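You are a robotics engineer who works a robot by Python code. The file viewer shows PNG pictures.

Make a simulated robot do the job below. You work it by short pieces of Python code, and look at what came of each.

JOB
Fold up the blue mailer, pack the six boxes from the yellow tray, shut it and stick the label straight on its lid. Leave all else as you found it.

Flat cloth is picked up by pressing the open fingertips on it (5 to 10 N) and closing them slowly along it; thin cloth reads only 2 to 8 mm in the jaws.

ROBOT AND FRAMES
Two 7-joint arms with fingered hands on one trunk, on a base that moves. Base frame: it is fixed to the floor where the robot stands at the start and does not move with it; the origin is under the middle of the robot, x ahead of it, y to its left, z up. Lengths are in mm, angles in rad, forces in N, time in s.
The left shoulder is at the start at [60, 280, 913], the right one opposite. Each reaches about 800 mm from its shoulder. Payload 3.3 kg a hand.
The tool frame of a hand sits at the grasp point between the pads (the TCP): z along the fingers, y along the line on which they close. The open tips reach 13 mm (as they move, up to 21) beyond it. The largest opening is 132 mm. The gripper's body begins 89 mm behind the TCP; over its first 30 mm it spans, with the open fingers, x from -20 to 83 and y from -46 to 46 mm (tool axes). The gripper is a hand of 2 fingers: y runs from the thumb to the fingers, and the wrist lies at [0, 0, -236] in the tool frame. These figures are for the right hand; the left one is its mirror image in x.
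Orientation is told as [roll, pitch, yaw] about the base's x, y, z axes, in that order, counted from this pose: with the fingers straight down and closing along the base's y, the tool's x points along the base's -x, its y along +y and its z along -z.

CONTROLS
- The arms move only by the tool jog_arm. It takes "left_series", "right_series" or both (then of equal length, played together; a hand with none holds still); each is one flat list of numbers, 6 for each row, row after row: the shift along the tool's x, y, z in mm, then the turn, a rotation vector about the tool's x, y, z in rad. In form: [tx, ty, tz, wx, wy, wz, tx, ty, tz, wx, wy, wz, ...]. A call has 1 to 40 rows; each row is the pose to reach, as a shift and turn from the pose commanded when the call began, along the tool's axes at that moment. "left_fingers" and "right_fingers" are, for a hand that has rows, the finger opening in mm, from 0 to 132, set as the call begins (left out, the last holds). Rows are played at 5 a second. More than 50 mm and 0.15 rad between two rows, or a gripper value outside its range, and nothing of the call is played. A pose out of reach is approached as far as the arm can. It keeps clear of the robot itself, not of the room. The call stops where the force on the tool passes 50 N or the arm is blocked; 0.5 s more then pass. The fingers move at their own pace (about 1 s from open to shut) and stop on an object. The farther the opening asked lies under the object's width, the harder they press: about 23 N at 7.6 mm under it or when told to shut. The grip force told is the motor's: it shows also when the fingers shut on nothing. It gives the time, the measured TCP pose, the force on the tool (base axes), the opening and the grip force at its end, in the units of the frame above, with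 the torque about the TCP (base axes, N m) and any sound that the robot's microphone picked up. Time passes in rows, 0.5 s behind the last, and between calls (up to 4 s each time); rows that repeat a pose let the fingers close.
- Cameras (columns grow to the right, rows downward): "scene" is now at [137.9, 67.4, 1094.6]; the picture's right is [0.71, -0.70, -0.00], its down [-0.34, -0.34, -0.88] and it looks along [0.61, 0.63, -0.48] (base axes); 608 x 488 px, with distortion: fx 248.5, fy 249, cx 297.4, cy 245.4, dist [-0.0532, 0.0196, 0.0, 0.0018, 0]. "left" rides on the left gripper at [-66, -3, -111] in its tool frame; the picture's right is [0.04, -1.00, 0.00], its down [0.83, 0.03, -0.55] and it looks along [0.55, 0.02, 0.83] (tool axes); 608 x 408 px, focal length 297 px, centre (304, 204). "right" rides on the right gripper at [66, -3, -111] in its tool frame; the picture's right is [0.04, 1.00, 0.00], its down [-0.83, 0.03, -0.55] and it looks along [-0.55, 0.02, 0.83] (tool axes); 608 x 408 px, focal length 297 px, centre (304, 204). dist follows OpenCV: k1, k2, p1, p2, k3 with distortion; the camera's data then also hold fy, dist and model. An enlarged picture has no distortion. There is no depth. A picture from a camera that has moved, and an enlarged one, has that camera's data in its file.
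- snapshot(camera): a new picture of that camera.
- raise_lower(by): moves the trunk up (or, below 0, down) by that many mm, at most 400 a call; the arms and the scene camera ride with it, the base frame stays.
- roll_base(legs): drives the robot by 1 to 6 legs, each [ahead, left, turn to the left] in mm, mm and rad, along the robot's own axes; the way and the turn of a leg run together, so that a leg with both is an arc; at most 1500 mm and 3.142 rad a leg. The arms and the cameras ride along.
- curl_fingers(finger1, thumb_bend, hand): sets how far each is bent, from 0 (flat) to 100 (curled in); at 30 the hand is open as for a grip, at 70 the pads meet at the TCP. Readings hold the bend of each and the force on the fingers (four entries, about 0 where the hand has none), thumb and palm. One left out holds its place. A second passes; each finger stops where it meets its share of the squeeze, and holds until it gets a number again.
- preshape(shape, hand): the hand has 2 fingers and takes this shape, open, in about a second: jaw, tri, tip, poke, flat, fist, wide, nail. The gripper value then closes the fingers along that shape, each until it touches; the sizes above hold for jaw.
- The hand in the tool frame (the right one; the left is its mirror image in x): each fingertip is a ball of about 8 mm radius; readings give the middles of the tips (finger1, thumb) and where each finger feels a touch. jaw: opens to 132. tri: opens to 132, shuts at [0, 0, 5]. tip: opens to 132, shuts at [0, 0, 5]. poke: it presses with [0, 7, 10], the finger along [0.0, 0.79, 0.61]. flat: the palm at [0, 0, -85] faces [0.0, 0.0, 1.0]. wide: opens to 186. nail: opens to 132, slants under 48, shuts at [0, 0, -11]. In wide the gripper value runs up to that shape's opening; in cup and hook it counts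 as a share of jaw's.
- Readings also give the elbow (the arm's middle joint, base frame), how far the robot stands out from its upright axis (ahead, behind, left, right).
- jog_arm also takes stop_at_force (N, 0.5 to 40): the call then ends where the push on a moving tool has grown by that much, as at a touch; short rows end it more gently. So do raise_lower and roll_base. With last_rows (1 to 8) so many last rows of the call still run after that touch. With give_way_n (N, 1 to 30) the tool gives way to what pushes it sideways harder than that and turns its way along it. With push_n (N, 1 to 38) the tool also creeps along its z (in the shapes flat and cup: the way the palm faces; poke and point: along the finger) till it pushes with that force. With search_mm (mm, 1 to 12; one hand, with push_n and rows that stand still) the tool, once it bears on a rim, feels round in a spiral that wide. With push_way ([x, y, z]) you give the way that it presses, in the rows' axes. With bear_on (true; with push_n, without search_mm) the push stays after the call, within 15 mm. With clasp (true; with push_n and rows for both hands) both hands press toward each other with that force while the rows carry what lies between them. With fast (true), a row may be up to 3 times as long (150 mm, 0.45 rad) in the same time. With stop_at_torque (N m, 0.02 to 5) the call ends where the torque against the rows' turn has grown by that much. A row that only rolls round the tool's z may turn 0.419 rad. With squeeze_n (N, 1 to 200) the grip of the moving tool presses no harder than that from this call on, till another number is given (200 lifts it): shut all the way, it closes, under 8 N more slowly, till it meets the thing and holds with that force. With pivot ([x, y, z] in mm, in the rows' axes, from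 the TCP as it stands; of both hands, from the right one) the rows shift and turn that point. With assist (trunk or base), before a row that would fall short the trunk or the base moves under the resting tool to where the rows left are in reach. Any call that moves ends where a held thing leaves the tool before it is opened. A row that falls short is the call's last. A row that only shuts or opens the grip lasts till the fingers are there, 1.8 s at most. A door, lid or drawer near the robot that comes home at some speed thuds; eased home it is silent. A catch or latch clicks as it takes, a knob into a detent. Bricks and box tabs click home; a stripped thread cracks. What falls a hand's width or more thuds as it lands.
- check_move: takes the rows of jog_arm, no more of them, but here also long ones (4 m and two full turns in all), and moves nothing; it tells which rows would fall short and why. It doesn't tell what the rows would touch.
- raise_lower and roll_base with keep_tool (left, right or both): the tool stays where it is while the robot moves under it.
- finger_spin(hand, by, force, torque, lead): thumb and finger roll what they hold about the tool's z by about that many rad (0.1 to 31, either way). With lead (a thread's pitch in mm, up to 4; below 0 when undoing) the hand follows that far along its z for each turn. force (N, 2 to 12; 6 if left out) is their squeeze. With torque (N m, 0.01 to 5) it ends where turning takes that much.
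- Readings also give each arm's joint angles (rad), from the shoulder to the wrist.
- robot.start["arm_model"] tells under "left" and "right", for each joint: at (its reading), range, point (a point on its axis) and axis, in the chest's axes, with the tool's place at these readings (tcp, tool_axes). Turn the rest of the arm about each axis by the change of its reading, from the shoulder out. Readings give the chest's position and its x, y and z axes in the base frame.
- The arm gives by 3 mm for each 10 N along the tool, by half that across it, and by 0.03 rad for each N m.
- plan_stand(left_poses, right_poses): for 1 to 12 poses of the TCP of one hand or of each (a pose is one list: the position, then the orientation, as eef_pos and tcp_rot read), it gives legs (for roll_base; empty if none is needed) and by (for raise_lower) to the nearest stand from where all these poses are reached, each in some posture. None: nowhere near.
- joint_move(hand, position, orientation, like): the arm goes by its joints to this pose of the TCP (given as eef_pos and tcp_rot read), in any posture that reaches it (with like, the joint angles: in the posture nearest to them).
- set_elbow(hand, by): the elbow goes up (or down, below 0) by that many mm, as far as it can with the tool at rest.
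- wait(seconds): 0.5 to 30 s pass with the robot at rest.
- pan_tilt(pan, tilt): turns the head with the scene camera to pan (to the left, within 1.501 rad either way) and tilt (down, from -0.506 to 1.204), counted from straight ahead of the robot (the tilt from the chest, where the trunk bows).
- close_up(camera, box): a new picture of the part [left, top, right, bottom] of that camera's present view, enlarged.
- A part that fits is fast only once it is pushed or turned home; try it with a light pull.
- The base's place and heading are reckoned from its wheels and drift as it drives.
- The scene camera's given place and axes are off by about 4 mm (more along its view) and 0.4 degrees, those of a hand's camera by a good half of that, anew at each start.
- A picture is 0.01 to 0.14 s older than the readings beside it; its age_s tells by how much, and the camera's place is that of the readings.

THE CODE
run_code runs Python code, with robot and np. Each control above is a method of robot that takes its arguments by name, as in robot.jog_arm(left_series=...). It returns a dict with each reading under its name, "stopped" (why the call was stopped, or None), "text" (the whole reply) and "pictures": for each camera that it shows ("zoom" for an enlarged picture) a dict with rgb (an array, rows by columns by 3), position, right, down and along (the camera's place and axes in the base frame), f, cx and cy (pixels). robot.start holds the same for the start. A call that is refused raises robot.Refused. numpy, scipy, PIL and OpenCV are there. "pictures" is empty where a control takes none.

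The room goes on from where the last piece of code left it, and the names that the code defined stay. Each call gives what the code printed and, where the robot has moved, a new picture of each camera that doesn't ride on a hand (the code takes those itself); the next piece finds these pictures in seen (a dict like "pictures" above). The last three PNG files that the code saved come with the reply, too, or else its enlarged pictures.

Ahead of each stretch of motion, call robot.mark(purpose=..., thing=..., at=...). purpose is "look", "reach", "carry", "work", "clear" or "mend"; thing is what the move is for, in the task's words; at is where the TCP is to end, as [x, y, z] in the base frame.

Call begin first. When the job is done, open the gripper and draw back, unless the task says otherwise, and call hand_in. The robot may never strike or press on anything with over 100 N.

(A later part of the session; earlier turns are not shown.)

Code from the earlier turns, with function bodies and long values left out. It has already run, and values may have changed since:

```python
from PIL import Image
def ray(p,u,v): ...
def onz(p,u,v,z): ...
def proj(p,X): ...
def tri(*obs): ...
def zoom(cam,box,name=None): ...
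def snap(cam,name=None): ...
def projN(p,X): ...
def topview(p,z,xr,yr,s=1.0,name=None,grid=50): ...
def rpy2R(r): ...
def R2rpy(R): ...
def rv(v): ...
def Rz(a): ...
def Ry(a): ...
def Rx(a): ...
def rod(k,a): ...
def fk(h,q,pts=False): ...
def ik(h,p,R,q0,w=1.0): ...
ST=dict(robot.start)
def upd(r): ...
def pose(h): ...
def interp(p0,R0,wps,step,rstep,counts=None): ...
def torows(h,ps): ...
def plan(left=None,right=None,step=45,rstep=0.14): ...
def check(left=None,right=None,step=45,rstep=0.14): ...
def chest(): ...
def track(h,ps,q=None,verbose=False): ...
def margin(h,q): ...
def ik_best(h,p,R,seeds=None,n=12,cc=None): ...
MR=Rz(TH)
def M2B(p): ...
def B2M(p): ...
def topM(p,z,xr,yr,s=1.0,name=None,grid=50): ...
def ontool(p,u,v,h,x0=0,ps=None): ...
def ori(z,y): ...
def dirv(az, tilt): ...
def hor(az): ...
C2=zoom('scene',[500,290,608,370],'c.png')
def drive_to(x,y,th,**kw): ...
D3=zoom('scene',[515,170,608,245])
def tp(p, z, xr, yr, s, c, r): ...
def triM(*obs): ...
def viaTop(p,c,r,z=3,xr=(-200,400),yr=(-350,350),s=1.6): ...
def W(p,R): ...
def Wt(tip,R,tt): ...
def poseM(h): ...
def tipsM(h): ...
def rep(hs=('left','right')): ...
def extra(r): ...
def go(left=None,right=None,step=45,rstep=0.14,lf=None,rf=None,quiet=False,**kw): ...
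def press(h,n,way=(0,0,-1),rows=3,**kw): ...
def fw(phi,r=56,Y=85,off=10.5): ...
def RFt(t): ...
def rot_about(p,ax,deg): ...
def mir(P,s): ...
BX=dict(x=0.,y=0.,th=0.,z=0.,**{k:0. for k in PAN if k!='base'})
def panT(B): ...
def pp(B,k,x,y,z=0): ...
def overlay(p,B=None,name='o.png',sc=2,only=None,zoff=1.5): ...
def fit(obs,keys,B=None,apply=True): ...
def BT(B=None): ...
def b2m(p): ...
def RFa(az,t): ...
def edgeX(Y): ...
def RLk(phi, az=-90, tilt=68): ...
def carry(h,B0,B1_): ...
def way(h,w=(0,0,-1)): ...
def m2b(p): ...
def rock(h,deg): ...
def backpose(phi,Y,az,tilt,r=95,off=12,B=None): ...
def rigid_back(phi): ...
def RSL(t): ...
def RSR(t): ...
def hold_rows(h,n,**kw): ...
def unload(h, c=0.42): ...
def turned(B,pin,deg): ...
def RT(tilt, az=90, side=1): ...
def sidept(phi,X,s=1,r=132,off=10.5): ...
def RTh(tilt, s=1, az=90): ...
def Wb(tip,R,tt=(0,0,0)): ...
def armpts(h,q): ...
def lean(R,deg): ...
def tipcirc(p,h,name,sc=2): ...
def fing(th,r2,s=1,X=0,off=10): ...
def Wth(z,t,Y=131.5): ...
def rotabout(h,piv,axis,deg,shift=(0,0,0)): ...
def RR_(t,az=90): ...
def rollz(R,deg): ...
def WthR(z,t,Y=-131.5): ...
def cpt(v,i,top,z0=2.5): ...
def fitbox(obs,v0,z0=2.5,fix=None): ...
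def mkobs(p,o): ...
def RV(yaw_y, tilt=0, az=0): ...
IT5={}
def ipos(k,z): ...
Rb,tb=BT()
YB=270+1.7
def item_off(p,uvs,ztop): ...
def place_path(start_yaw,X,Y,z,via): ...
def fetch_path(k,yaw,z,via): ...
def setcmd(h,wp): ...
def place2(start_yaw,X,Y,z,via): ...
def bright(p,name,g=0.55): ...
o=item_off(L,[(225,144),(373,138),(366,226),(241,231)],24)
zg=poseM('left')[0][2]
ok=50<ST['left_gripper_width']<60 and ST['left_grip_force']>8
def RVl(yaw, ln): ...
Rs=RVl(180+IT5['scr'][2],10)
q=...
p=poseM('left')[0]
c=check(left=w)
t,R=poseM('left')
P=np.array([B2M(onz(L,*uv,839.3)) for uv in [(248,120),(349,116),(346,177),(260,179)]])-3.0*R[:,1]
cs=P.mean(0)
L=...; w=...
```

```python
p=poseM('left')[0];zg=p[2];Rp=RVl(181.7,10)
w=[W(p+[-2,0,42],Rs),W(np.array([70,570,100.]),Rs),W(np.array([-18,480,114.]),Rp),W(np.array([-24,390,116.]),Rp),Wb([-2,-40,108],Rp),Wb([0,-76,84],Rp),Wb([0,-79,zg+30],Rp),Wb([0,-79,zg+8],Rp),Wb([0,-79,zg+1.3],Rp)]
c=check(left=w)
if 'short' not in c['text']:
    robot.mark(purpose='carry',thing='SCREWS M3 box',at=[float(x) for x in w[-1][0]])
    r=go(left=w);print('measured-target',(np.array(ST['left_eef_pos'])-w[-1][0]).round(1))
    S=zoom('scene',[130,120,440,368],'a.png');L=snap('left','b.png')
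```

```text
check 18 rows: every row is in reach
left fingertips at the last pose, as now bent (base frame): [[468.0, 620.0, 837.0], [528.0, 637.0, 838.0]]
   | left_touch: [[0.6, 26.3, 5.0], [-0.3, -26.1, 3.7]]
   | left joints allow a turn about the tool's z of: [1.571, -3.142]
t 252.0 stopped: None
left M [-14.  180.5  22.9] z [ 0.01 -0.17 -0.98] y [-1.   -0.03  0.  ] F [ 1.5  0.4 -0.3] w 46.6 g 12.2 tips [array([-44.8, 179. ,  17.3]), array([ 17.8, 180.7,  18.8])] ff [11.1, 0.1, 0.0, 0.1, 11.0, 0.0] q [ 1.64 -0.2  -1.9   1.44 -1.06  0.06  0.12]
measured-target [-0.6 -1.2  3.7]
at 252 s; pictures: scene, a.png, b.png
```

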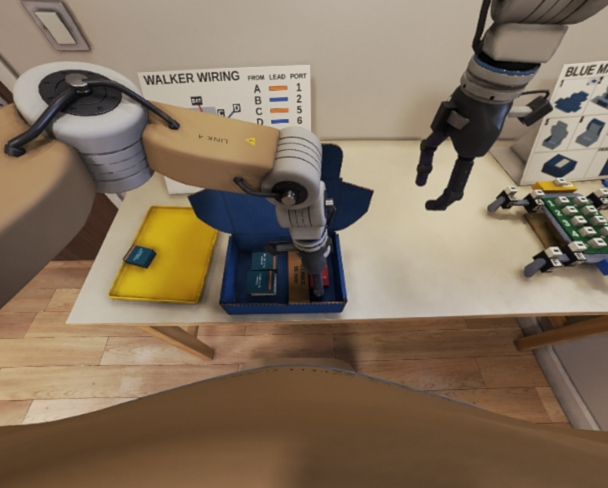

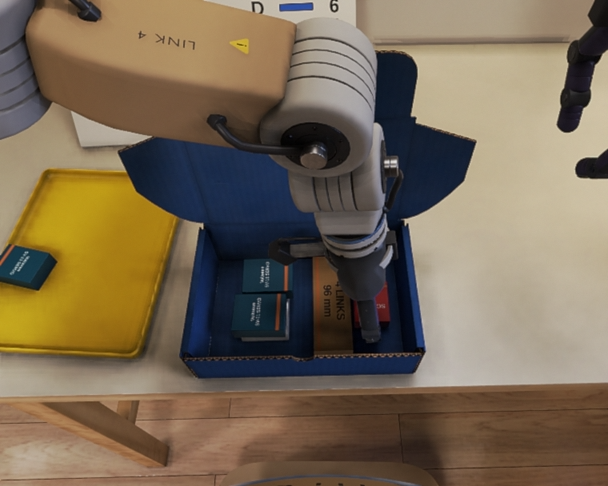

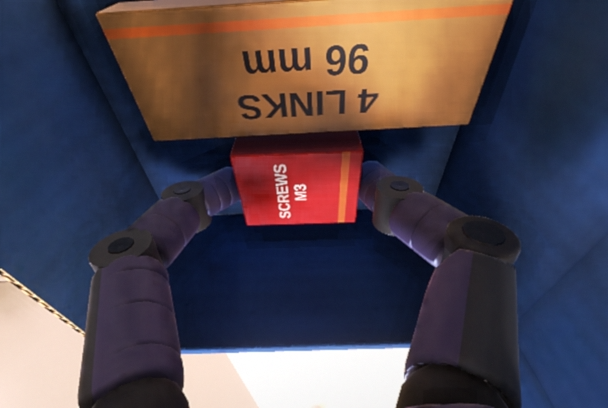

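```python
p=poseM('left')[0];Rc=RVl(180+IT5['sC'][2],10)
w=[W(p+[0,0,-2.5],Rp),W(p+[0,0,-1.5],Rp),W(p+[0,1,36],Rp),Wb([-2,-62,100],Rp),W(np.array([-24,330,110.]),Rp),W(np.array([-22,470,108.]),Rp),W(np.array([18,590,84.]),Rc),W(ipos('sC',52)+[0,6,0],Rc),W(ipos('sC',29)+[0,2,0],Rc),W(ipos('sC',20.5)+[0,0.8,0],Rc)]
c=check(left=w)
if 'short' not in c['text']:
    robot.mark(purpose='reach',thing='SV-11 SERVO box',at=[float(x) for x in w[-1][0]])
    r=go(left=w,lf=60);print('measured-target',(np.array(ST['left_eef_pos'])-w[-1][0]).round(1))
    S=zoom('scene',[130,120,440,368],'a.png');L=snap('left','b.png')
```

```text
check 17 rows: every row is in reach
left fingertips at the last pose, as now bent (base frame): [[403.0, 1058.0, 834.0], [466.0, 1059.0, 835.0]]
   | left_touch: [[-4.9, 38.6, 14.5], -]
   | left joints allow a turn about the tool's z of: [1.92, -4.189]
t 256.0 stopped: None
left M [ 31.8 615.7  19.6] z [-0.04 -0.17 -0.98] y [-0.97  0.23  0.  ] F [-0.2  1.3  1.7] w 60.1 g 0.1 tips [array([ -5.9, 623.1,  15.1]), array([ 69.8, 605.8,  14.6])] ff [1.6, 0.0, 0.1, 0.0, 0.0, 0.0] q [ 1.7   0.96 -2.03  1.58 -1.13  0.22 -1.18]
measured-target [-1.2  2.5 -0.9]
at 256 s; pictures: scene, a.png, b.png
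```

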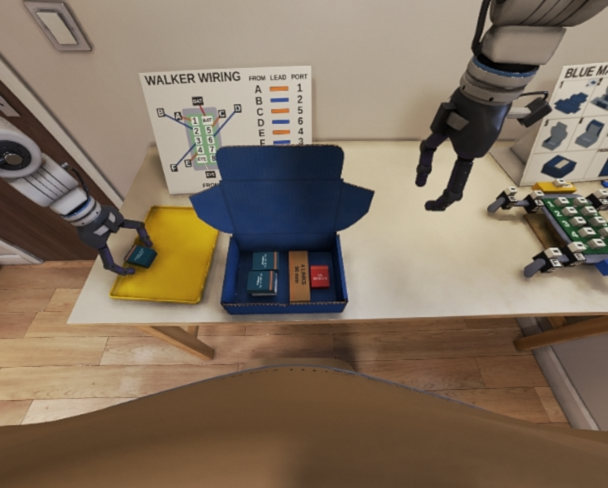

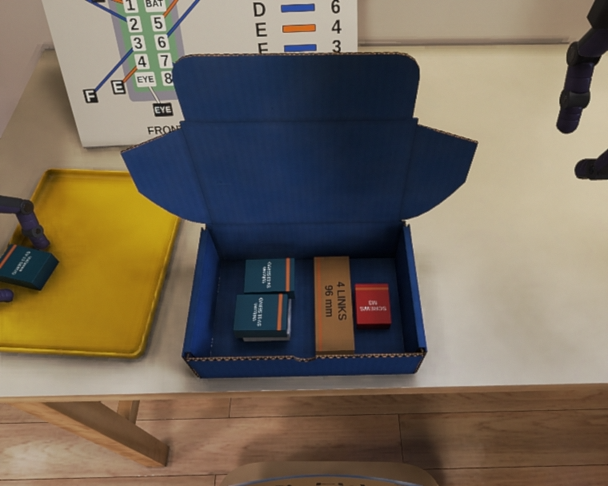

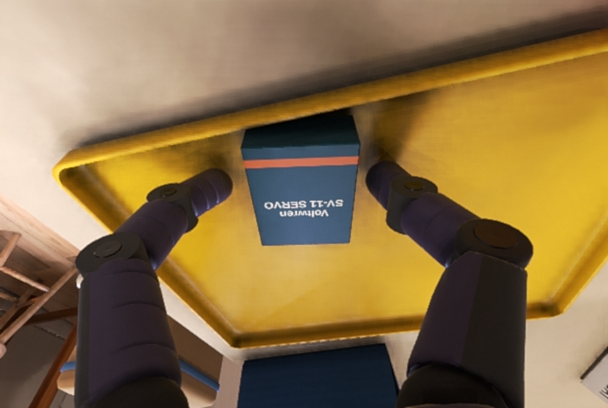

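```python
o=item_off(L,[(241,149),(359,142),(350,243),(262,246)],24.5);print('offset in tool',o)
p=poseM('left')[0]
r=go(left=[W(p+[0,-1.5,2.2],Rc),W(p+[0,-2,2.4],Rc)],lf=30,squeeze_n=12)
ok=36<ST['left_gripper_width']<46 and ST['left_grip_force']>8
p=poseM('left')[0];zg=p[2]
w=[W(p+[-2,-2,42],Rc),W(np.array([2,560,100.]),RVl(174,10)),W(np.array([-20,480,116.]),Rp),W(np.array([-24,390,118.]),Rp),Wb([-2,0,112],Rp),Wb([1,-34,90],Rp),Wb([1,-36,zg+42],Rp),Wb([1,-36,zg+21],Rp),Wb([1,-36,zg+14.5],Rp)]
c=check(left=w)
if ok and 'short' not in c['text']:
    robot.mark(purpose='carry',thing='SV-11 SERVO box',at=[float(x) for x in w[-1][0]])
    r=go(left=w);print('measured-target',(np.array(ST['left_eef_pos'])-w[-1][0]).round(1))
    S=zoom('scene',[130,120,440,368],'a.png');L=snap('left','b.png')
```

```text
offset in tool [ 4.1  1.1 -4.2]
   | left_touch: [[-0.1, 22.3, 4.9], [-0.2, -21.2, 4.6]]
   | left joints allow a turn about the tool's z of: [1.92, -4.189]
t 257.5 stopped: None
left M [ 33.3 611.1  21.1] z [-0.03 -0.17 -0.98] y [-0.97  0.24 -0.01] F [-0.1  0.2 -0.9] w 40.1 g 12.4 tips [array([  5.5, 616.9,  15.6]), array([ 60. , 604.5,  17.7])] ff [10.5, 0.0, 0.0, 0.0, 10.4, 0.0] q [ 1.7   0.96 -2.02  1.6  -1.13  0.21 -1.17]
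check 15 rows: every row is in reach
left fingertips at the last pose, as now bent (base frame): [[460.0, 663.0, 849.0], [513.0, 678.0, 850.0]]
   | left_touch: [[0.4, 23.2, 5.3], [0.0, -21.6, 4.5]]
   | left joints allow a turn about the tool's z of: [2.967, -2.967]
t 261.0 stopped: None
left M [-11.4 221.9  34.1] z [ 0.   -0.17 -0.99] y [-1.   -0.03  0.  ] F [-0.6  0.2  4.6] w 39.8 g 12.0 tips [array([-39.8, 220.2,  28.8]), array([ 16. , 222.6,  30.4])] ff [11.6, 0.1, 0.0, 0.0, 10.8, 0.0] q [ 1.68 -0.07 -1.9   1.61 -1.06  0.05  0.14]
measured-target [ 2.6 -2.1 -1.5]
at 261 s; pictures: scene, a.png, b.png
```

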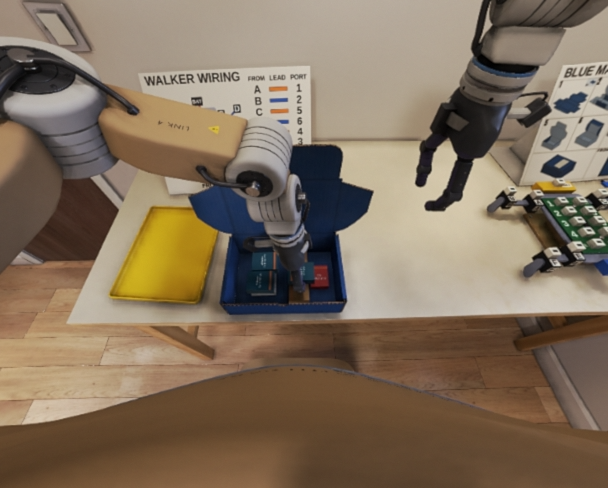

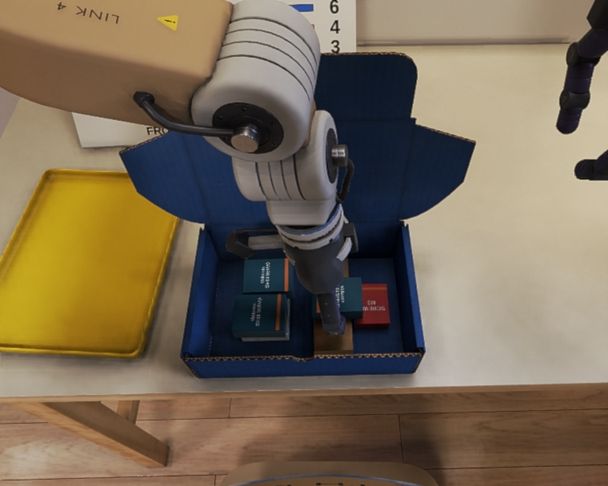

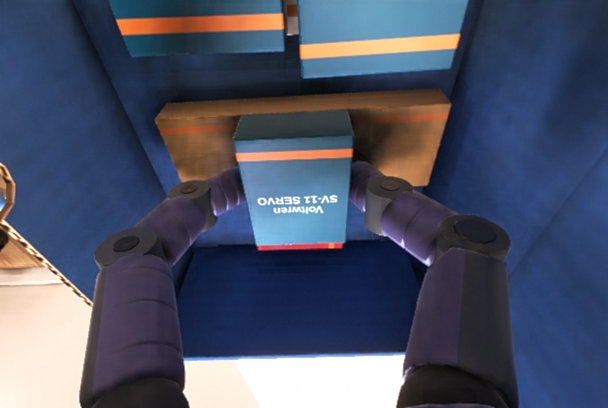

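```python
Image.fromarray(C2['rgb']).resize((1216,int(C2['rgb'].shape[0]*2)),Image.BICUBIC).save('a.png')
Image.fromarray(D3['rgb']).resize((1216,int(D3['rgb'].shape[0]*2)),Image.BICUBIC).save('b.png')
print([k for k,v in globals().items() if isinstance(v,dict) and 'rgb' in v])
for nm in ('C2','D3'):
    p=globals()[nm];print(nm,B2M(p['position']).round(0),p['f'])
Cz=zoom('scene',[500,60,608,190],'c.png')
```

```text
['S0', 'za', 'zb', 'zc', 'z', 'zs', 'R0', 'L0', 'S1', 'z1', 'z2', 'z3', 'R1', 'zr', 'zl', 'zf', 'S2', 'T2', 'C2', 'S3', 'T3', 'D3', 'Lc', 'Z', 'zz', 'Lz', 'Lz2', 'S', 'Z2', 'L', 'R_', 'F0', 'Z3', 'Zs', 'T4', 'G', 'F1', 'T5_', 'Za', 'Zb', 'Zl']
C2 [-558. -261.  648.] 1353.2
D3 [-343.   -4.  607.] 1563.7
at 261 s; pictures: a.png, b.png, c.png
```

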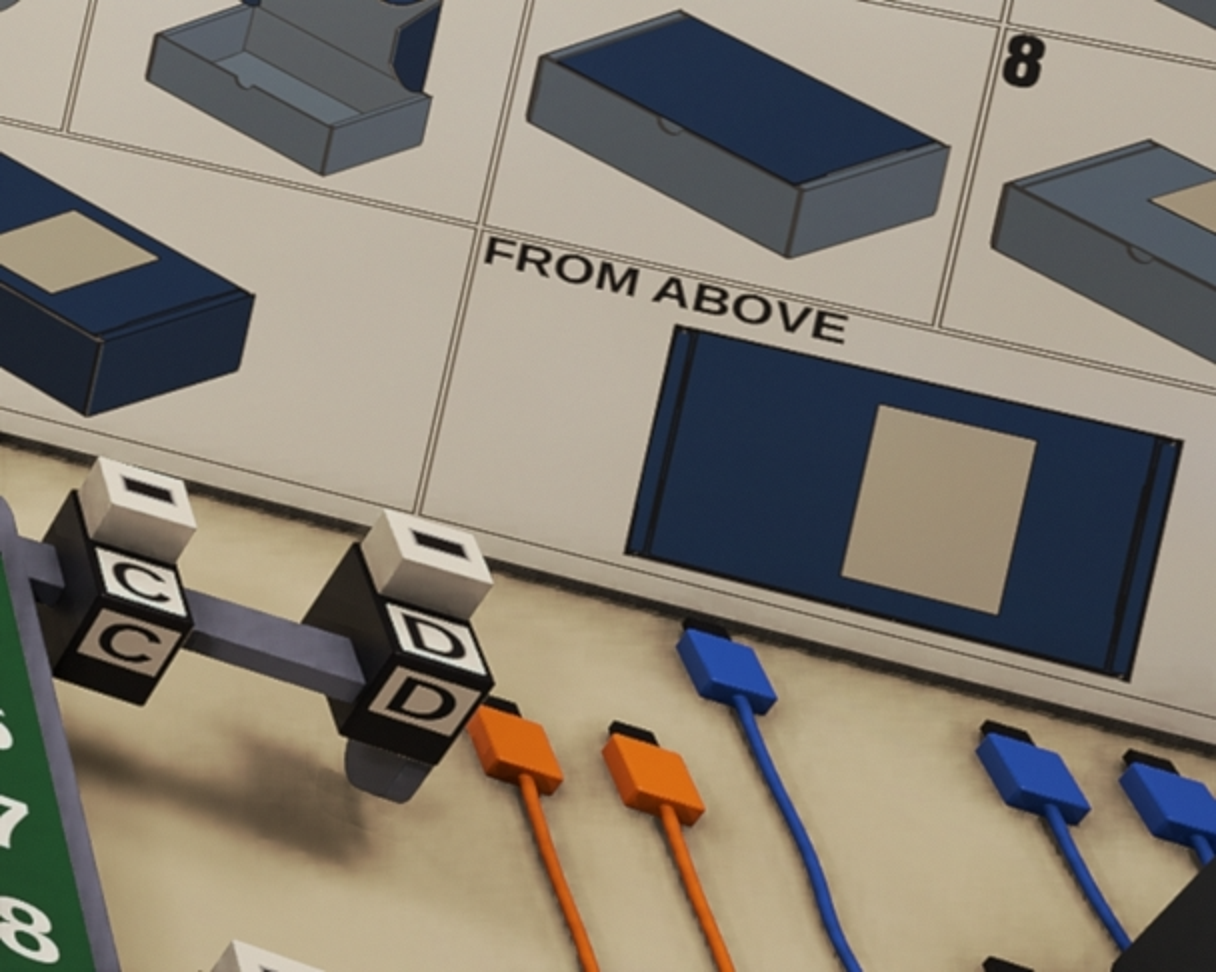

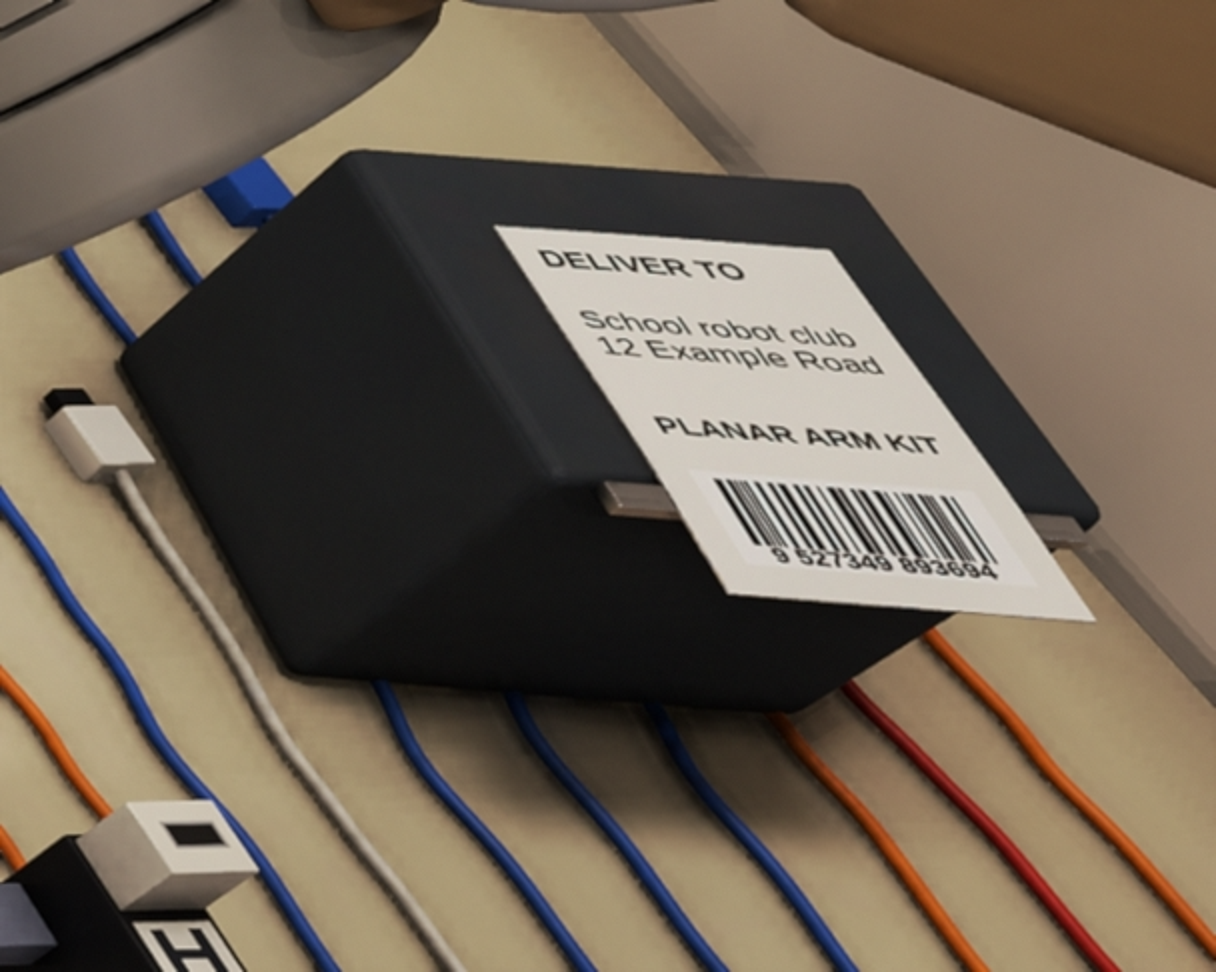

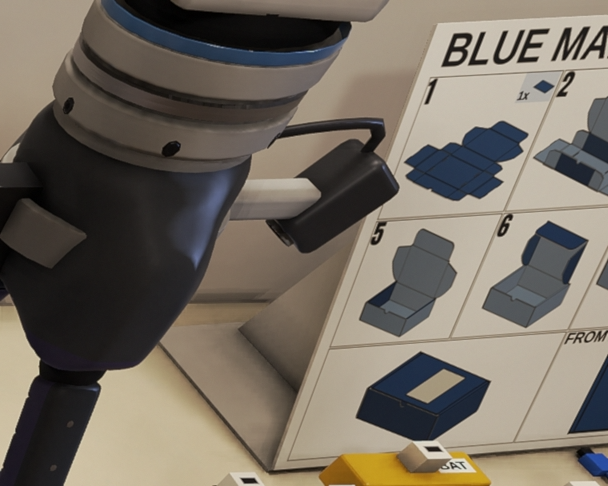

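```python
def lidF(beta,B=None):
    B=BX if B is None else B
    b=np.radians(beta);k=np.radians(B['back'])
    H=np.array([76.5+71.5*np.cos(k),0,1.6+71.5*np.sin(k)])
    return H,np.array([-np.cos(b),0,np.sin(b)]),np.array([-np.sin(b),0,-np.cos(b)])
YH=np.array([0,1.,0]);P4=[0,0,4]
def cs_(d): return np.cos(np.radians(d)),np.sin(np.radians(d))
def tuckpose(a,tp,beta,Y=-65,r=48,ln=15,back=0):
    H,u,w=lidF(beta);c,s=cs_(a);p=H+148*u+r*(c*u+s*w)+Y*YH
    c,s=cs_(tp);ax=c*u+s*w;n=-s*u+c*w;cl,sl=cs_(ln)
    z=-(cl*ax-sl*YH);return Wb(p-back*z,Rb@ori(z,n),P4)
def wingpose(s_,a,b,beta,tp,uu=98,r=46,back=0,side=0):
    H,u,w=lidF(beta);Yo=s_*YH
    c,s=cs_(a);p=H+uu*u+109.4*Yo+r*(c*Yo+s*w)
    c,s=cs_(b);d=c*Yo+s*w;n=-s*Yo+c*w;ct,st=cs_(tp);z=-(ct*u+st*d)
    return Wb(p-back*z+side*Yo,Rb@ori(z,n),P4)
b0=180-BX['back']-BX['lid'];print('beta',b0)
RA=[tuckpose(0,0,b0,Y=-175,back=4),tuckpose(0,0,b0,Y=-115,back=2),tuckpose(0,0,b0)]
RT=[tuckpose(a,t,b0) for a,t in [(1,8),(4,16),(9,24),(16,32),(26,40),(38,46),(52,50),(66,52),(79,53),(90,54)]]
p=poseM('left')[0]
LW=[W(p+[0,0,1],Rp),W(p+[0,0,3],Rp),W(p+[0,2,36],Rp),Wb([-4,-15,104],Rp),Wb([-18,100,130],Rp),Wb([-18,215,170],RVl(181.7,16)),Wb([70,255,205],RVl(185,22))]
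check(left=LW,right=RA)
check(right=RA+RT)
q=np.array(ST['right_joint angles'])
for w_ in [RA[-1],RT[4],RT[-1]]:
    q,e=track('right',[w_],q);print(q.round(2),round(e,1),armpts('right',q)[3:].tolist())
# wing path seen from a stand 135 mm further back
def shifted(wp,d): return (wp[0]+MR@np.array(d,float),wp[1])
seq=[(6,15,b0,30),(28,46,b0,30),(65,63,b0,30),(94,67,b0,30),(94,67,75,28),(94,67,54,26)]
for h,s_ in (('left',1),('right',-1)):
    q=np.array([1.7,0.5,-2.2,1.0,-1,0.5,-0.7])
    for a in seq:
        q,e=track(h,[shifted(wingpose(s_,*a),[135,0,0])],q);print(h,a,q.round(2),round(e,1))
```

```text
beta 94.89674626682122
check 13 rows: every row is in reach
left fingertips at the last pose, as now bent (base frame): [[443.0, 961.0, 1019.0], [494.0, 980.0, 1020.0]]
right fingertips at the last pose, as now bent (base frame): [[563.0, 666.0, 1091.0], [610.0, 679.0, 1088.0]]
check 17 rows: right hand would fall short: row 17 (row 17: the arm would meet the robot's body; short by 12.0 mm and 0.017 rad; the last pose is in reach with the trunk moved by 50.0 mm; with assist the robot looks for a place from which the rows are in reach)
right fingertips at the last pose, as now bent (base frame): [[522.0, 654.0, 1027.0], [552.0, 662.0, 1065.0]]
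[ 2.25 -0.05 -2.11  1.15 -1.01  0.99 -0.2 ] 0.0 [[-73.0, -273.0, 552.0], [62.0, -126.0, 545.0], [116.0, -127.0, 500.0], [112.0, -113.0, 447.0]]
[ 2.43  0.14 -1.93  2.12 -0.92 -0.07  0.35] 0.0 [[-110.0, -326.0, 596.0], [-94.0, -144.0, 514.0], [-58.0, -127.0, 455.0], [-28.0, -113.0, 412.0]]
[ 2.46 -0.18 -2.    2.41 -1.08 -0.53  0.88] 0.0 [[-119.0, -233.0, 593.0], [-166.0, -117.0, 437.0], [-131.0, -127.0, 377.0], [-91.0, -113.0, 342.0]]
left (6, 15, np.float64(94.89674626682122), 30) [ 1.85  0.34 -2.02  0.86 -1.04  0.8  -0.53] 0.0
left (28, 46, np.float64(94.89674626682122), 30) [ 1.88  0.57 -1.81  1.47 -1.03  0.21  0.26] 0.0
left (65, 63, np.float64(94.89674626682122), 30) [ 1.9   0.5  -1.77  1.66 -1.13 -0.01  0.75] 0.0
left (94, 67, np.float64(94.89674626682122), 30) [ 1.9   0.42 -1.76  1.66 -1.17 -0.05  0.89] 0.0
left (94, 67, 75, 28) [ 1.84  0.45 -1.83  2.12 -1.18 -0.61  1.21] 0.0
left (94, 67, 54, 26) [ 0.96  0.63 -1.32  2.29 -0.74 -1.47  0.19] 0.1
right (6, 15, np.float64(94.89674626682122), 30) [ 1.84  0.15 -2.08  0.73 -0.97  0.88 -0.45] 0.0
right (28, 46, np.float64(94.89674626682122), 30) [ 1.88  0.38 -1.84  1.36 -0.99  0.24  0.32] 0.0
right (65, 63, np.float64(94.89674626682122), 30) [ 1.9   0.3  -1.79  1.53 -1.1   0.02  0.78] 0.0
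right (94, 67, np.float64(94.89674626682122), 30) [ 1.9   0.22 -1.78  1.51 -1.14 -0.01  0.91] 0.0
right (94, 67, 75, 28) [ 1.86  0.25 -1.85  1.98 -1.16 -0.57  1.24] 0.0
right (94, 67, 54, 26) [ 1.89 -0.26 -2.33  2.12 -1.45 -1.03  2.18] 0.1
at 261 s; pictures: scene
```

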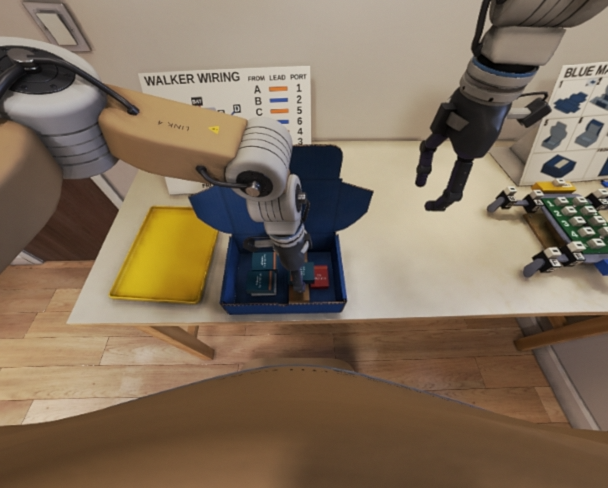

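```python
LN=22
RA=[tuckpose(0,0,b0,Y=-185,back=6,ln=LN),tuckpose(0,0,b0,Y=-120,back=2,ln=LN),tuckpose(0,0,b0,ln=LN)]
RT=[tuckpose(a,t,b0,ln=LN) for a,t in [(1,8),(4,16),(9,24),(16,32),(26,39),(38,44),(51,48),(64,50),(77,51),(88,51)]]
c1=check(right=RA+RT);c2=check(left=LW,right=RA)
if 'short' not in c1['text']+c2['text']:
    robot.mark(purpose='reach',thing='tuck flap of the blue mailer',at=[float(x) for x in RA[-1][0]])
    r=go(left=LW,right=RA,lf=54)
    S=zoom('scene',[130,120,440,368],'a.png');R_=snap('right','b.png');L=snap('left','c.png')
```

```text
check 17 rows: every row is in reach
right fingertips at the last pose, as now bent (base frame): [[521.0, 654.0, 1030.0], [553.0, 663.0, 1066.0]]
check 13 rows: every row is in reach
left fingertips at the last pose, as now bent (base frame): [[443.0, 961.0, 1019.0], [494.0, 980.0, 1020.0]]
right fingertips at the last pose, as now bent (base frame): [[563.0, 666.0, 1091.0], [610.0, 679.0, 1088.0]]
   | left joints allow a turn about the tool's z of: [2.618, -3.491]
   | right joints allow a turn about the tool's z of: [3.491, -3.316]
t 264.8 stopped: None
left M [ 48.1 518.9 204.1] z [ 0.03 -0.37 -0.93] y [-1.   -0.09  0.  ] F [ 0.4 -0.8 -0.6] w 55.1 g 0.1 tips [array([ 13.3, 514. , 199.1]), array([ 84.4, 521.4, 200.1])] ff [0.0, 0.0, 0.1, 0.0, 0.1, 0.0] q [ 2.13  0.94 -1.92  1.79 -1.25  0.54 -0.55]
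right M [ 85.6 199.2 273.7] z [-0.09  0.37 -0.92] y [-1.   -0.03  0.09] F [-0.1  0.1  0.7] w 33.8 g 0.0 tips [array([ 61.8, 200.5, 271. ]), array([109.9, 201.3, 268.1])] ff [0.0, 0.0, 0.0, 0.0, 0.1, 0.1] q [ 2.18  0.11 -1.93  1.25 -1.06  0.86 -0.22]
at 265 s; pictures: scene, a.png, b.png, c.png
```

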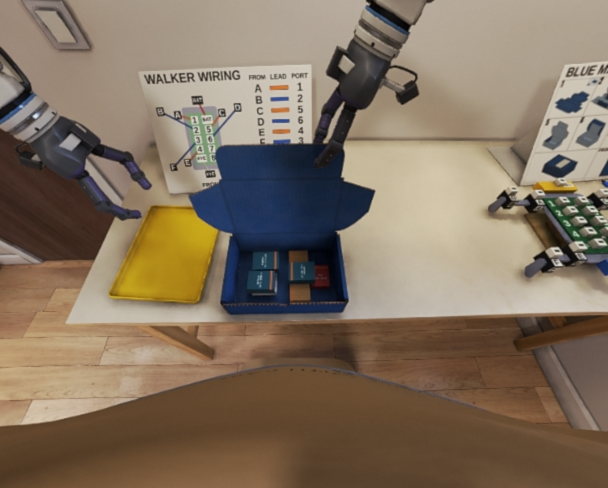

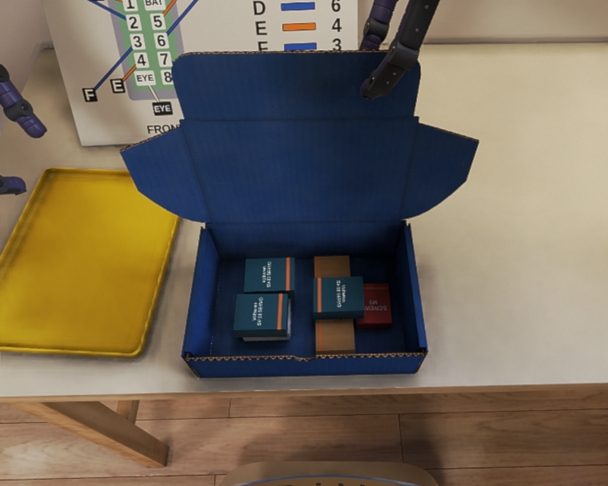

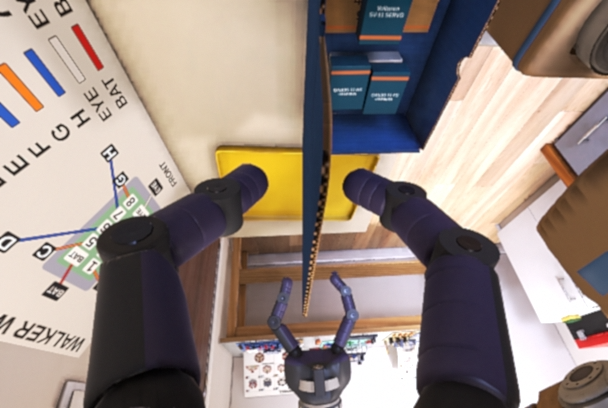

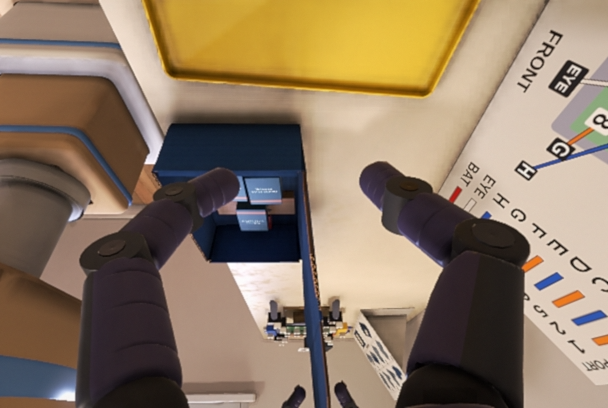

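```python
overlay(R_,name='a.png',zoff=0);overlay(L,name='b.png',zoff=0)
for uv in [(326,165),(322,200),(312,265),(306,310)]:
    print(uv,m2b(B2M(onz(R_,*uv,820+287.5))).round(1))
print('model top edge',m2b(pp(BX,'tuck',362.5,0)).round(1))
```

```text
(326, 165) [ 91.9 -97.2 287.5]
(322, 200) [ 91.4 -77.5 287.5]
(312, 265) [ 91.2 -15.2 287.5]
(306, 310) [ 90.2  77.  287.5]
model top edge [ 98.1  -0.  286.7]
at 265 s; pictures: a.png, b.png
```

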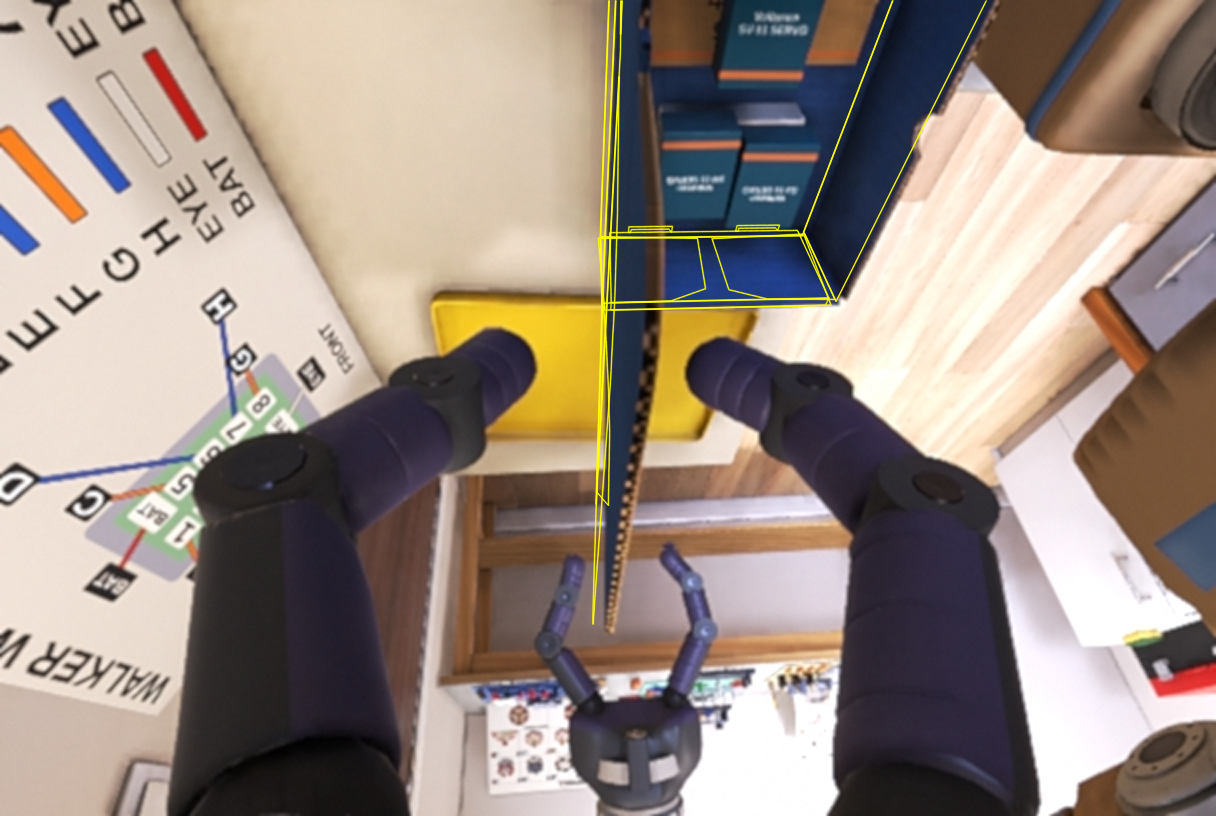

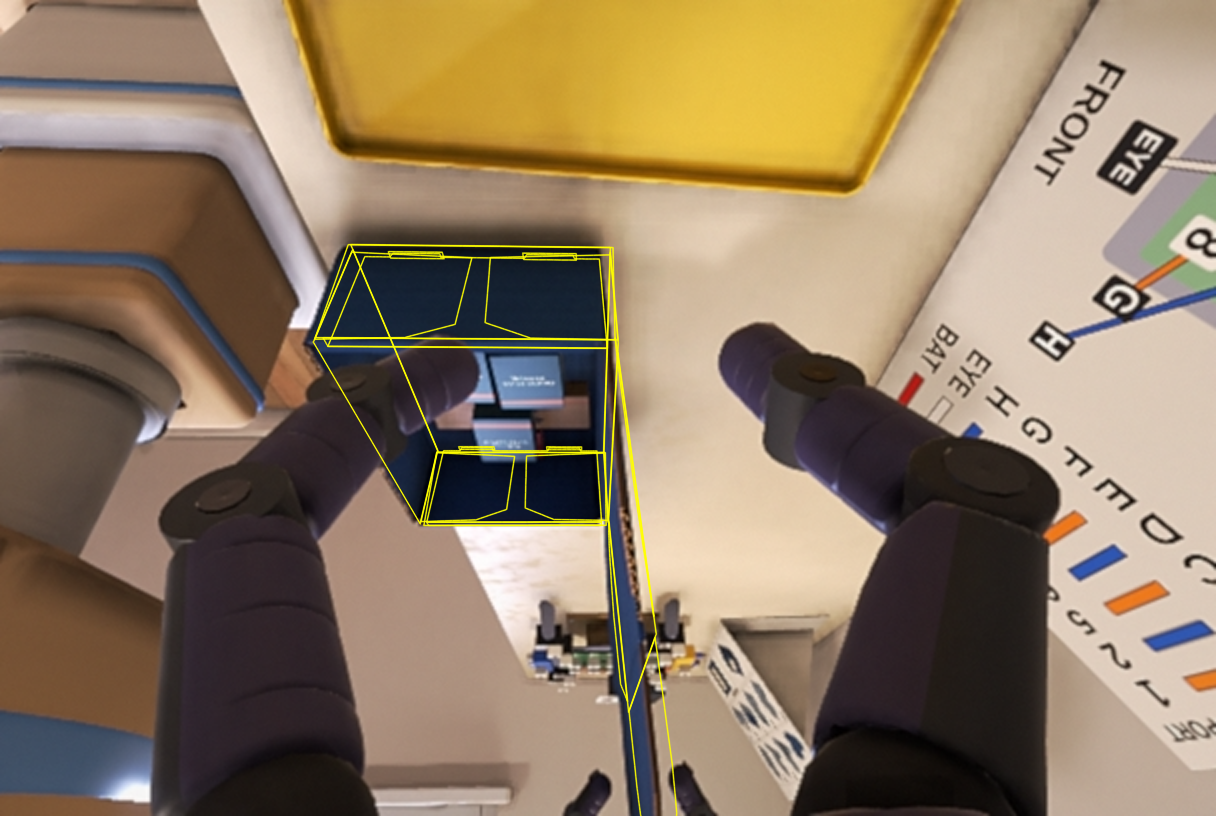

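```python
BX.update(x=-17.3,back=88.3,lid=-2.0);Rb,tb=BT();b0=93.7
RT=[tuckpose(a,t,b0,ln=LN) for a,t in [(1,8),(4,16),(9,24),(16,32),(26,39),(38,44),(51,48),(64,50),(77,50),(87,50)]]
robot.mark(purpose='work',thing='tuck flap of the blue mailer',at=[float(x) for x in RT[-1][0]])
r=go(right=[tuckpose(0,0,b0,ln=LN)],rf=0)
if ST['right_grip_force']<15: r=hold_rows('right',1);rep(('right',))
R_=snap('right','b.png')
c1=check(right=RT)
if 'short' not in c1['text']:
    r=go(right=RT)
    S=zoom('scene',[130,120,440,368],'a.png');L=snap('left','c.png');R_=snap('right','b.png')
```

```text
| right joints allow a turn about the tool's z of: [3.316, -3.316]
t 265.8 stopped: None
right M [ 75.8 195.2 270.1] z [-0.07  0.37 -0.93] y [-1.   -0.03  0.06] F [-0.3  0.9  0.9] w 14.3 g 0.1 tips [array([ 61.6, 196.9, 266.3]), array([ 91.8, 197.4, 265.8])] ff [0.0, 0.1, 0.1, 0.1, 0.0, 0.0] q [ 2.18  0.17 -1.88  1.36 -1.06  0.78 -0.18]
   | left_mean force: [-0.12, 0.08, 0.03]
   | right_mean force: [-0.19, 0.31, 0.22]
   | right_touch: [[-0.7, 1.5, 5.0], [0.1, -1.9, 4.1]]
   | right joints allow a turn about the tool's z of: [3.316, -3.316]
t 267.3 stopped: None
right M [ 74.5 194.7 271.4] z [-0.07  0.37 -0.93] y [-1.   -0.03  0.06] F [-1.2  0.5 -0.5] w 0.1 g 22.9 tips [array([ 68.2, 196.4, 267.5]), array([ 81.1, 197.2, 267.4])] ff [21.4, 0.1, 0.1, 0.0, 21.3, 0.0] q [ 2.18  0.17 -1.88  1.36 -1.07  0.78 -0.18]
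check 10 rows: every row is in reach
right fingertips at the last pose, as now bent (base frame): [[527.0, 655.0, 1042.0], [535.0, 657.0, 1052.0]]
   | right_touch: [[-1.6, 0.9, 2.7], [1.6, -4.9, 6.0]]
   | right joints allow a turn about the tool's z of: [2.269, -3.665]
t 269.8 stopped: None
right M [ 21.2 194.7 234.6] z [ 0.67  0.41 -0.63] y [-0.68 -0.02 -0.73] F [-1.2 -2.2 10.8] w 0.1 g 23.1 tips [array([ 21. , 197.8, 227.6]), array([ 29.6, 196.1, 238.4])] ff [24.0, 0.1, 0.1, 0.0, 34.0, 0.0] q [ 2.31  0.08 -1.89  2.5  -1.13 -0.62  0.68]
at 270 s; pictures: scene, a.png, c.png, b.png
```

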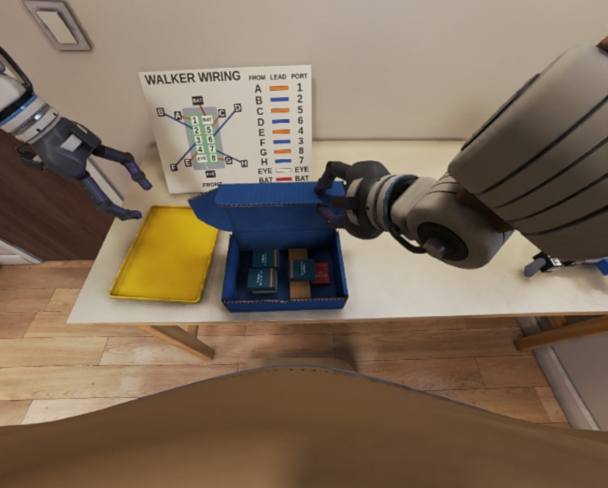

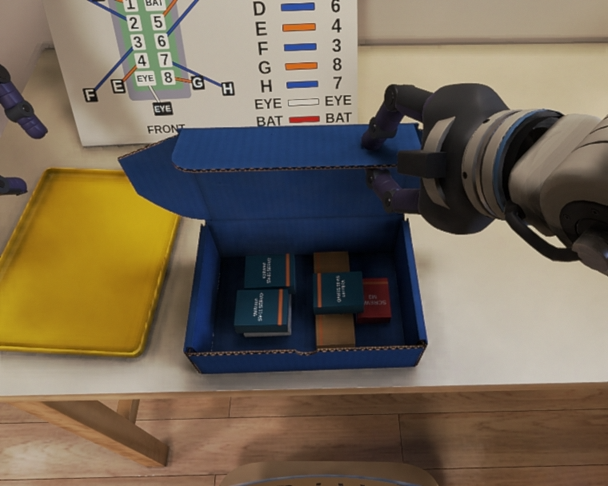

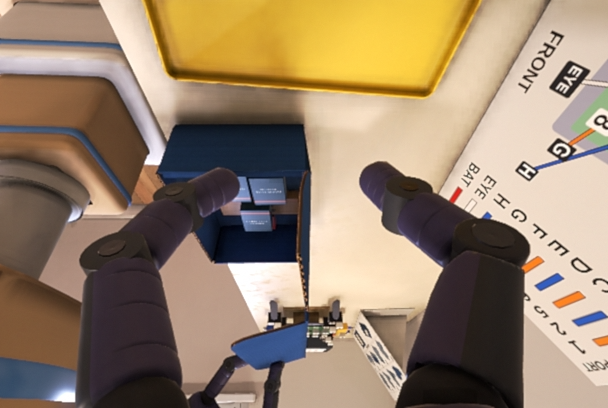

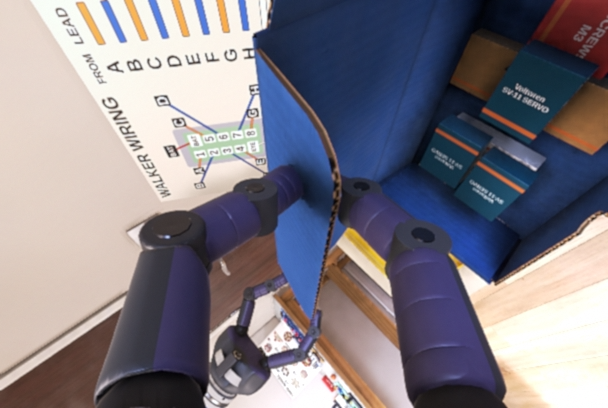

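```python
unload('right')
def RVr(yaw,ln):  # right hand, wrist leaning to its camera's side
    R=RV(yaw,ln);return R if R[:,2]@RV(yaw)[:,0]<0 else RV(yaw,-ln)
print(RVr(178,22)[:,2].round(2))
BX.update(x=-13.0);Rb,tb=BT()
RW=[tuckpose(72,46,90,ln=LN,r=50),tuckpose(55,41,91,Y=-75,ln=LN,r=53),tuckpose(40,35,92,Y=-95,ln=LN,r=56),tuckpose(36,26,92,Y=-160,ln=LN,r=52),Wb([70,-255,210],RVr(178.4,22))]
c=check(right=RW)
if 'short' not in c['text']:
    robot.mark(purpose='reach',thing='wings of the blue mailer',at=[float(x) for x in wingpose(-1,0,15,92,25)[0]])
    r=go(right=RW,rf=40)
    S=zoom('scene',[130,120,440,368],'a.png');L=snap('left','c.png');R_=snap('right','b.png')
```

```text
[ 0.01  0.37 -0.93]
check 9 rows: every row is in reach
right fingertips at the last pose, as now bent (base frame): [[610.0, 482.0, 1026.0], [623.0, 485.0, 1026.0]]
   | right joints allow a turn about the tool's z of: [3.491, -2.793]
t 272.7 stopped: None
right M [ 64.7   8.6 210.9] z [-0.    0.37 -0.93] y [-1.    0.03  0.01] F [-0.1  0.3 -0.2] w 39.9 g 0.0 tips [array([ 35.5,  11.7, 205.9]), array([ 95. ,   9.3, 206.3])] ff [0.0, 0.0, 0.0, 0.1, 0.0, 0.0] q [ 2.16  0.74 -2.    1.76 -1.09  0.58 -0.39]
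at 273 s; pictures: scene, a.png, c.png, b.png
```

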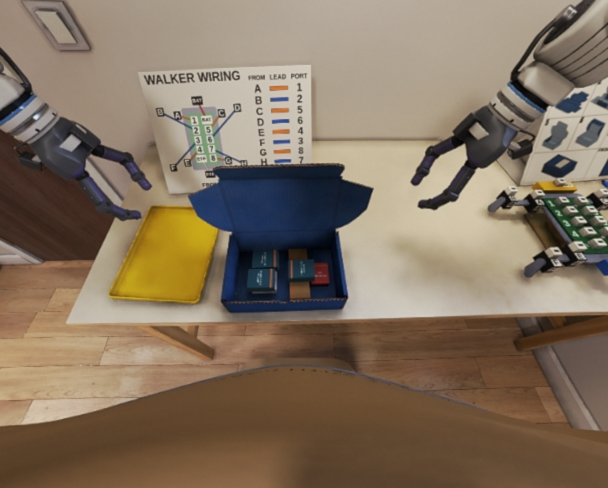

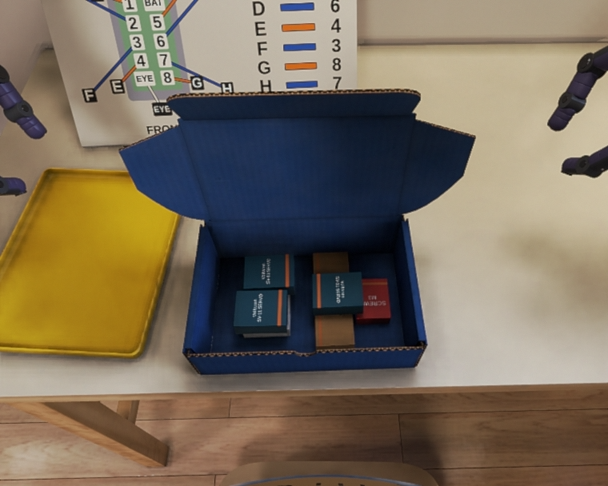

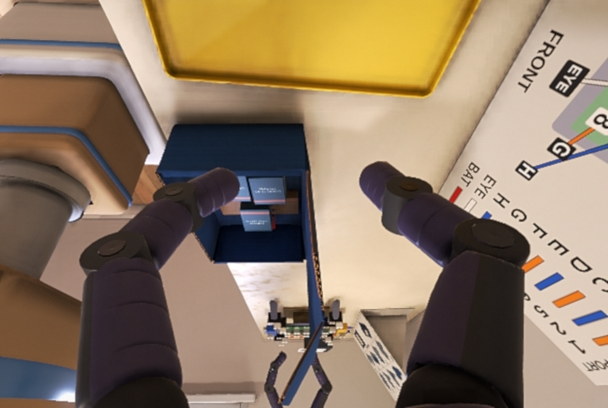

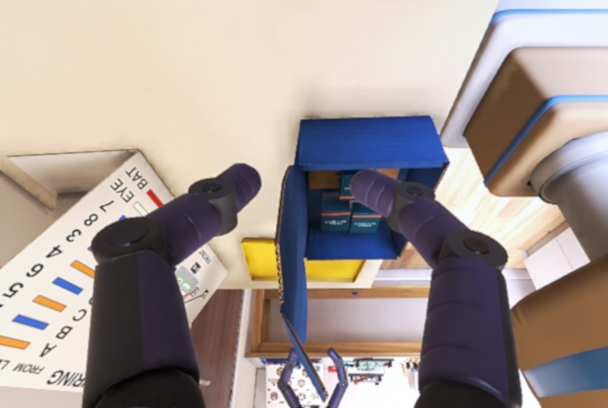

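```python
obs=[(S,'outL',(-78,193.4,-1.5),(182.5,352)),(S,'outR',(-78,-193.4,-1.5),(428,344.5)),(S,'base',(-78,121,-1.5),(198,375)),(S,'base',(-78,-121,-1.5),(417,367)),(S,'lid',(296,109.4,0),(180,120)),(S,'lid',(296,-109.4,0),(416,114)),(S,'wingL',(267,172.5,0),(119.5,150)),(S,'wingR',(267,-172.5,0),(475,137)),(S,'tuck',(362.5,83,0),(184,95)),(S,'tuck',(362.5,-83,0),(404,91))]
BS=fit(obs,['x','y','th','lid','wingL','wingR','tuck'],apply=False)
BR=fit([(R_,'base',(78,-121,-1.5),(300,120)),(R_,'base',(-78,-121,-1.5),(431,117)),(R_,'outR',(-78,-193.4,-1.5),(448,162)),(R_,'outR',(78,-193.4,-1.5),(294,164)),(R_,'wingR',(267,-172.5,0),(281,303)),(R_,'tuck',(362.5,-83,0),(328,397))],['x','y','lid','tuck'],B=BS,apply=False)
BL=fit([(L,'base',(78,121,-1.5),(304,124)),(L,'base',(-78,121,-1.5),(173,124.5)),(L,'outL',(-78,193.4,-1.5),(153,170)),(L,'outL',(78,193.4,-1.5),(307,170))],['x','y'],B=BS,apply=False)
r=upd(robot.roll_base(legs=[[-140,27,0.022]]));extra(r);rep()
print(ST['robot x, y, heading'])
S=zoom('scene',[190,110,420,300],'a.png');L=snap('left','c.png');R_=snap('right','b.png')
```

```text
{'x': -9.5, 'y': 258.4, 'th': 2.4, 'lid': -2.8, 'wingL': 5.2, 'wingR': -1.4, 'tuck': 35.8} res mm [-0.3 -0.1  0.1 -0.2  3.2 -0.3 -1.9  1.  -0.7  0.4 -0.3  1.   0.9  0.2  0.1 -0.   2.8  0.2 -3.9 -0.2]
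{'x': -14.2, 'y': 265.4, 'lid': -0.6, 'tuck': 30.1} res mm [ -0.9   3.9  -2.8   3.2  -2.4   2.5   4.6   4.    1.2 -41.1   0.5   0.8]
{'x': -18.2, 'y': 258.1} res mm [-0.2 -0.1 -0.1 -1.   2.7 -0.1 -2.5 -0.2]
t 274.1 stopped: None
left M [-98.4 550.2 200.8] z [ 0.03 -0.37 -0.93] y [-0.99 -0.11  0.01] F [-0.4 -0.6 -0.1] w 55.1 g 0.1 tips [array([-133.2,  544.5,  196. ]), array([-62.2, 553.6, 196.5])] ff [0.0, 0.1, 0.0, 0.0, 0.1, 0.0] q [ 2.12  0.94 -1.92  1.78 -1.25  0.54 -0.55]
right M [-67.   42.9 208.3] z [-0.01  0.37 -0.93] y [-1.    0.01  0.01] F [ 0.7  0.2 -0.1] w 39.9 g 0.0 tips [array([-96.2,  45.4, 203.3]), array([-36.7,  44.3, 203.7])] ff [0.0, 0.0, 0.0, 0.0, 0.0, 0.0] q [ 2.16  0.73 -2.    1.75 -1.09  0.58 -0.4 ]
[18.2, 582.8, 0.286]
at 274 s; pictures: scene, a.png, c.png, b.png
```

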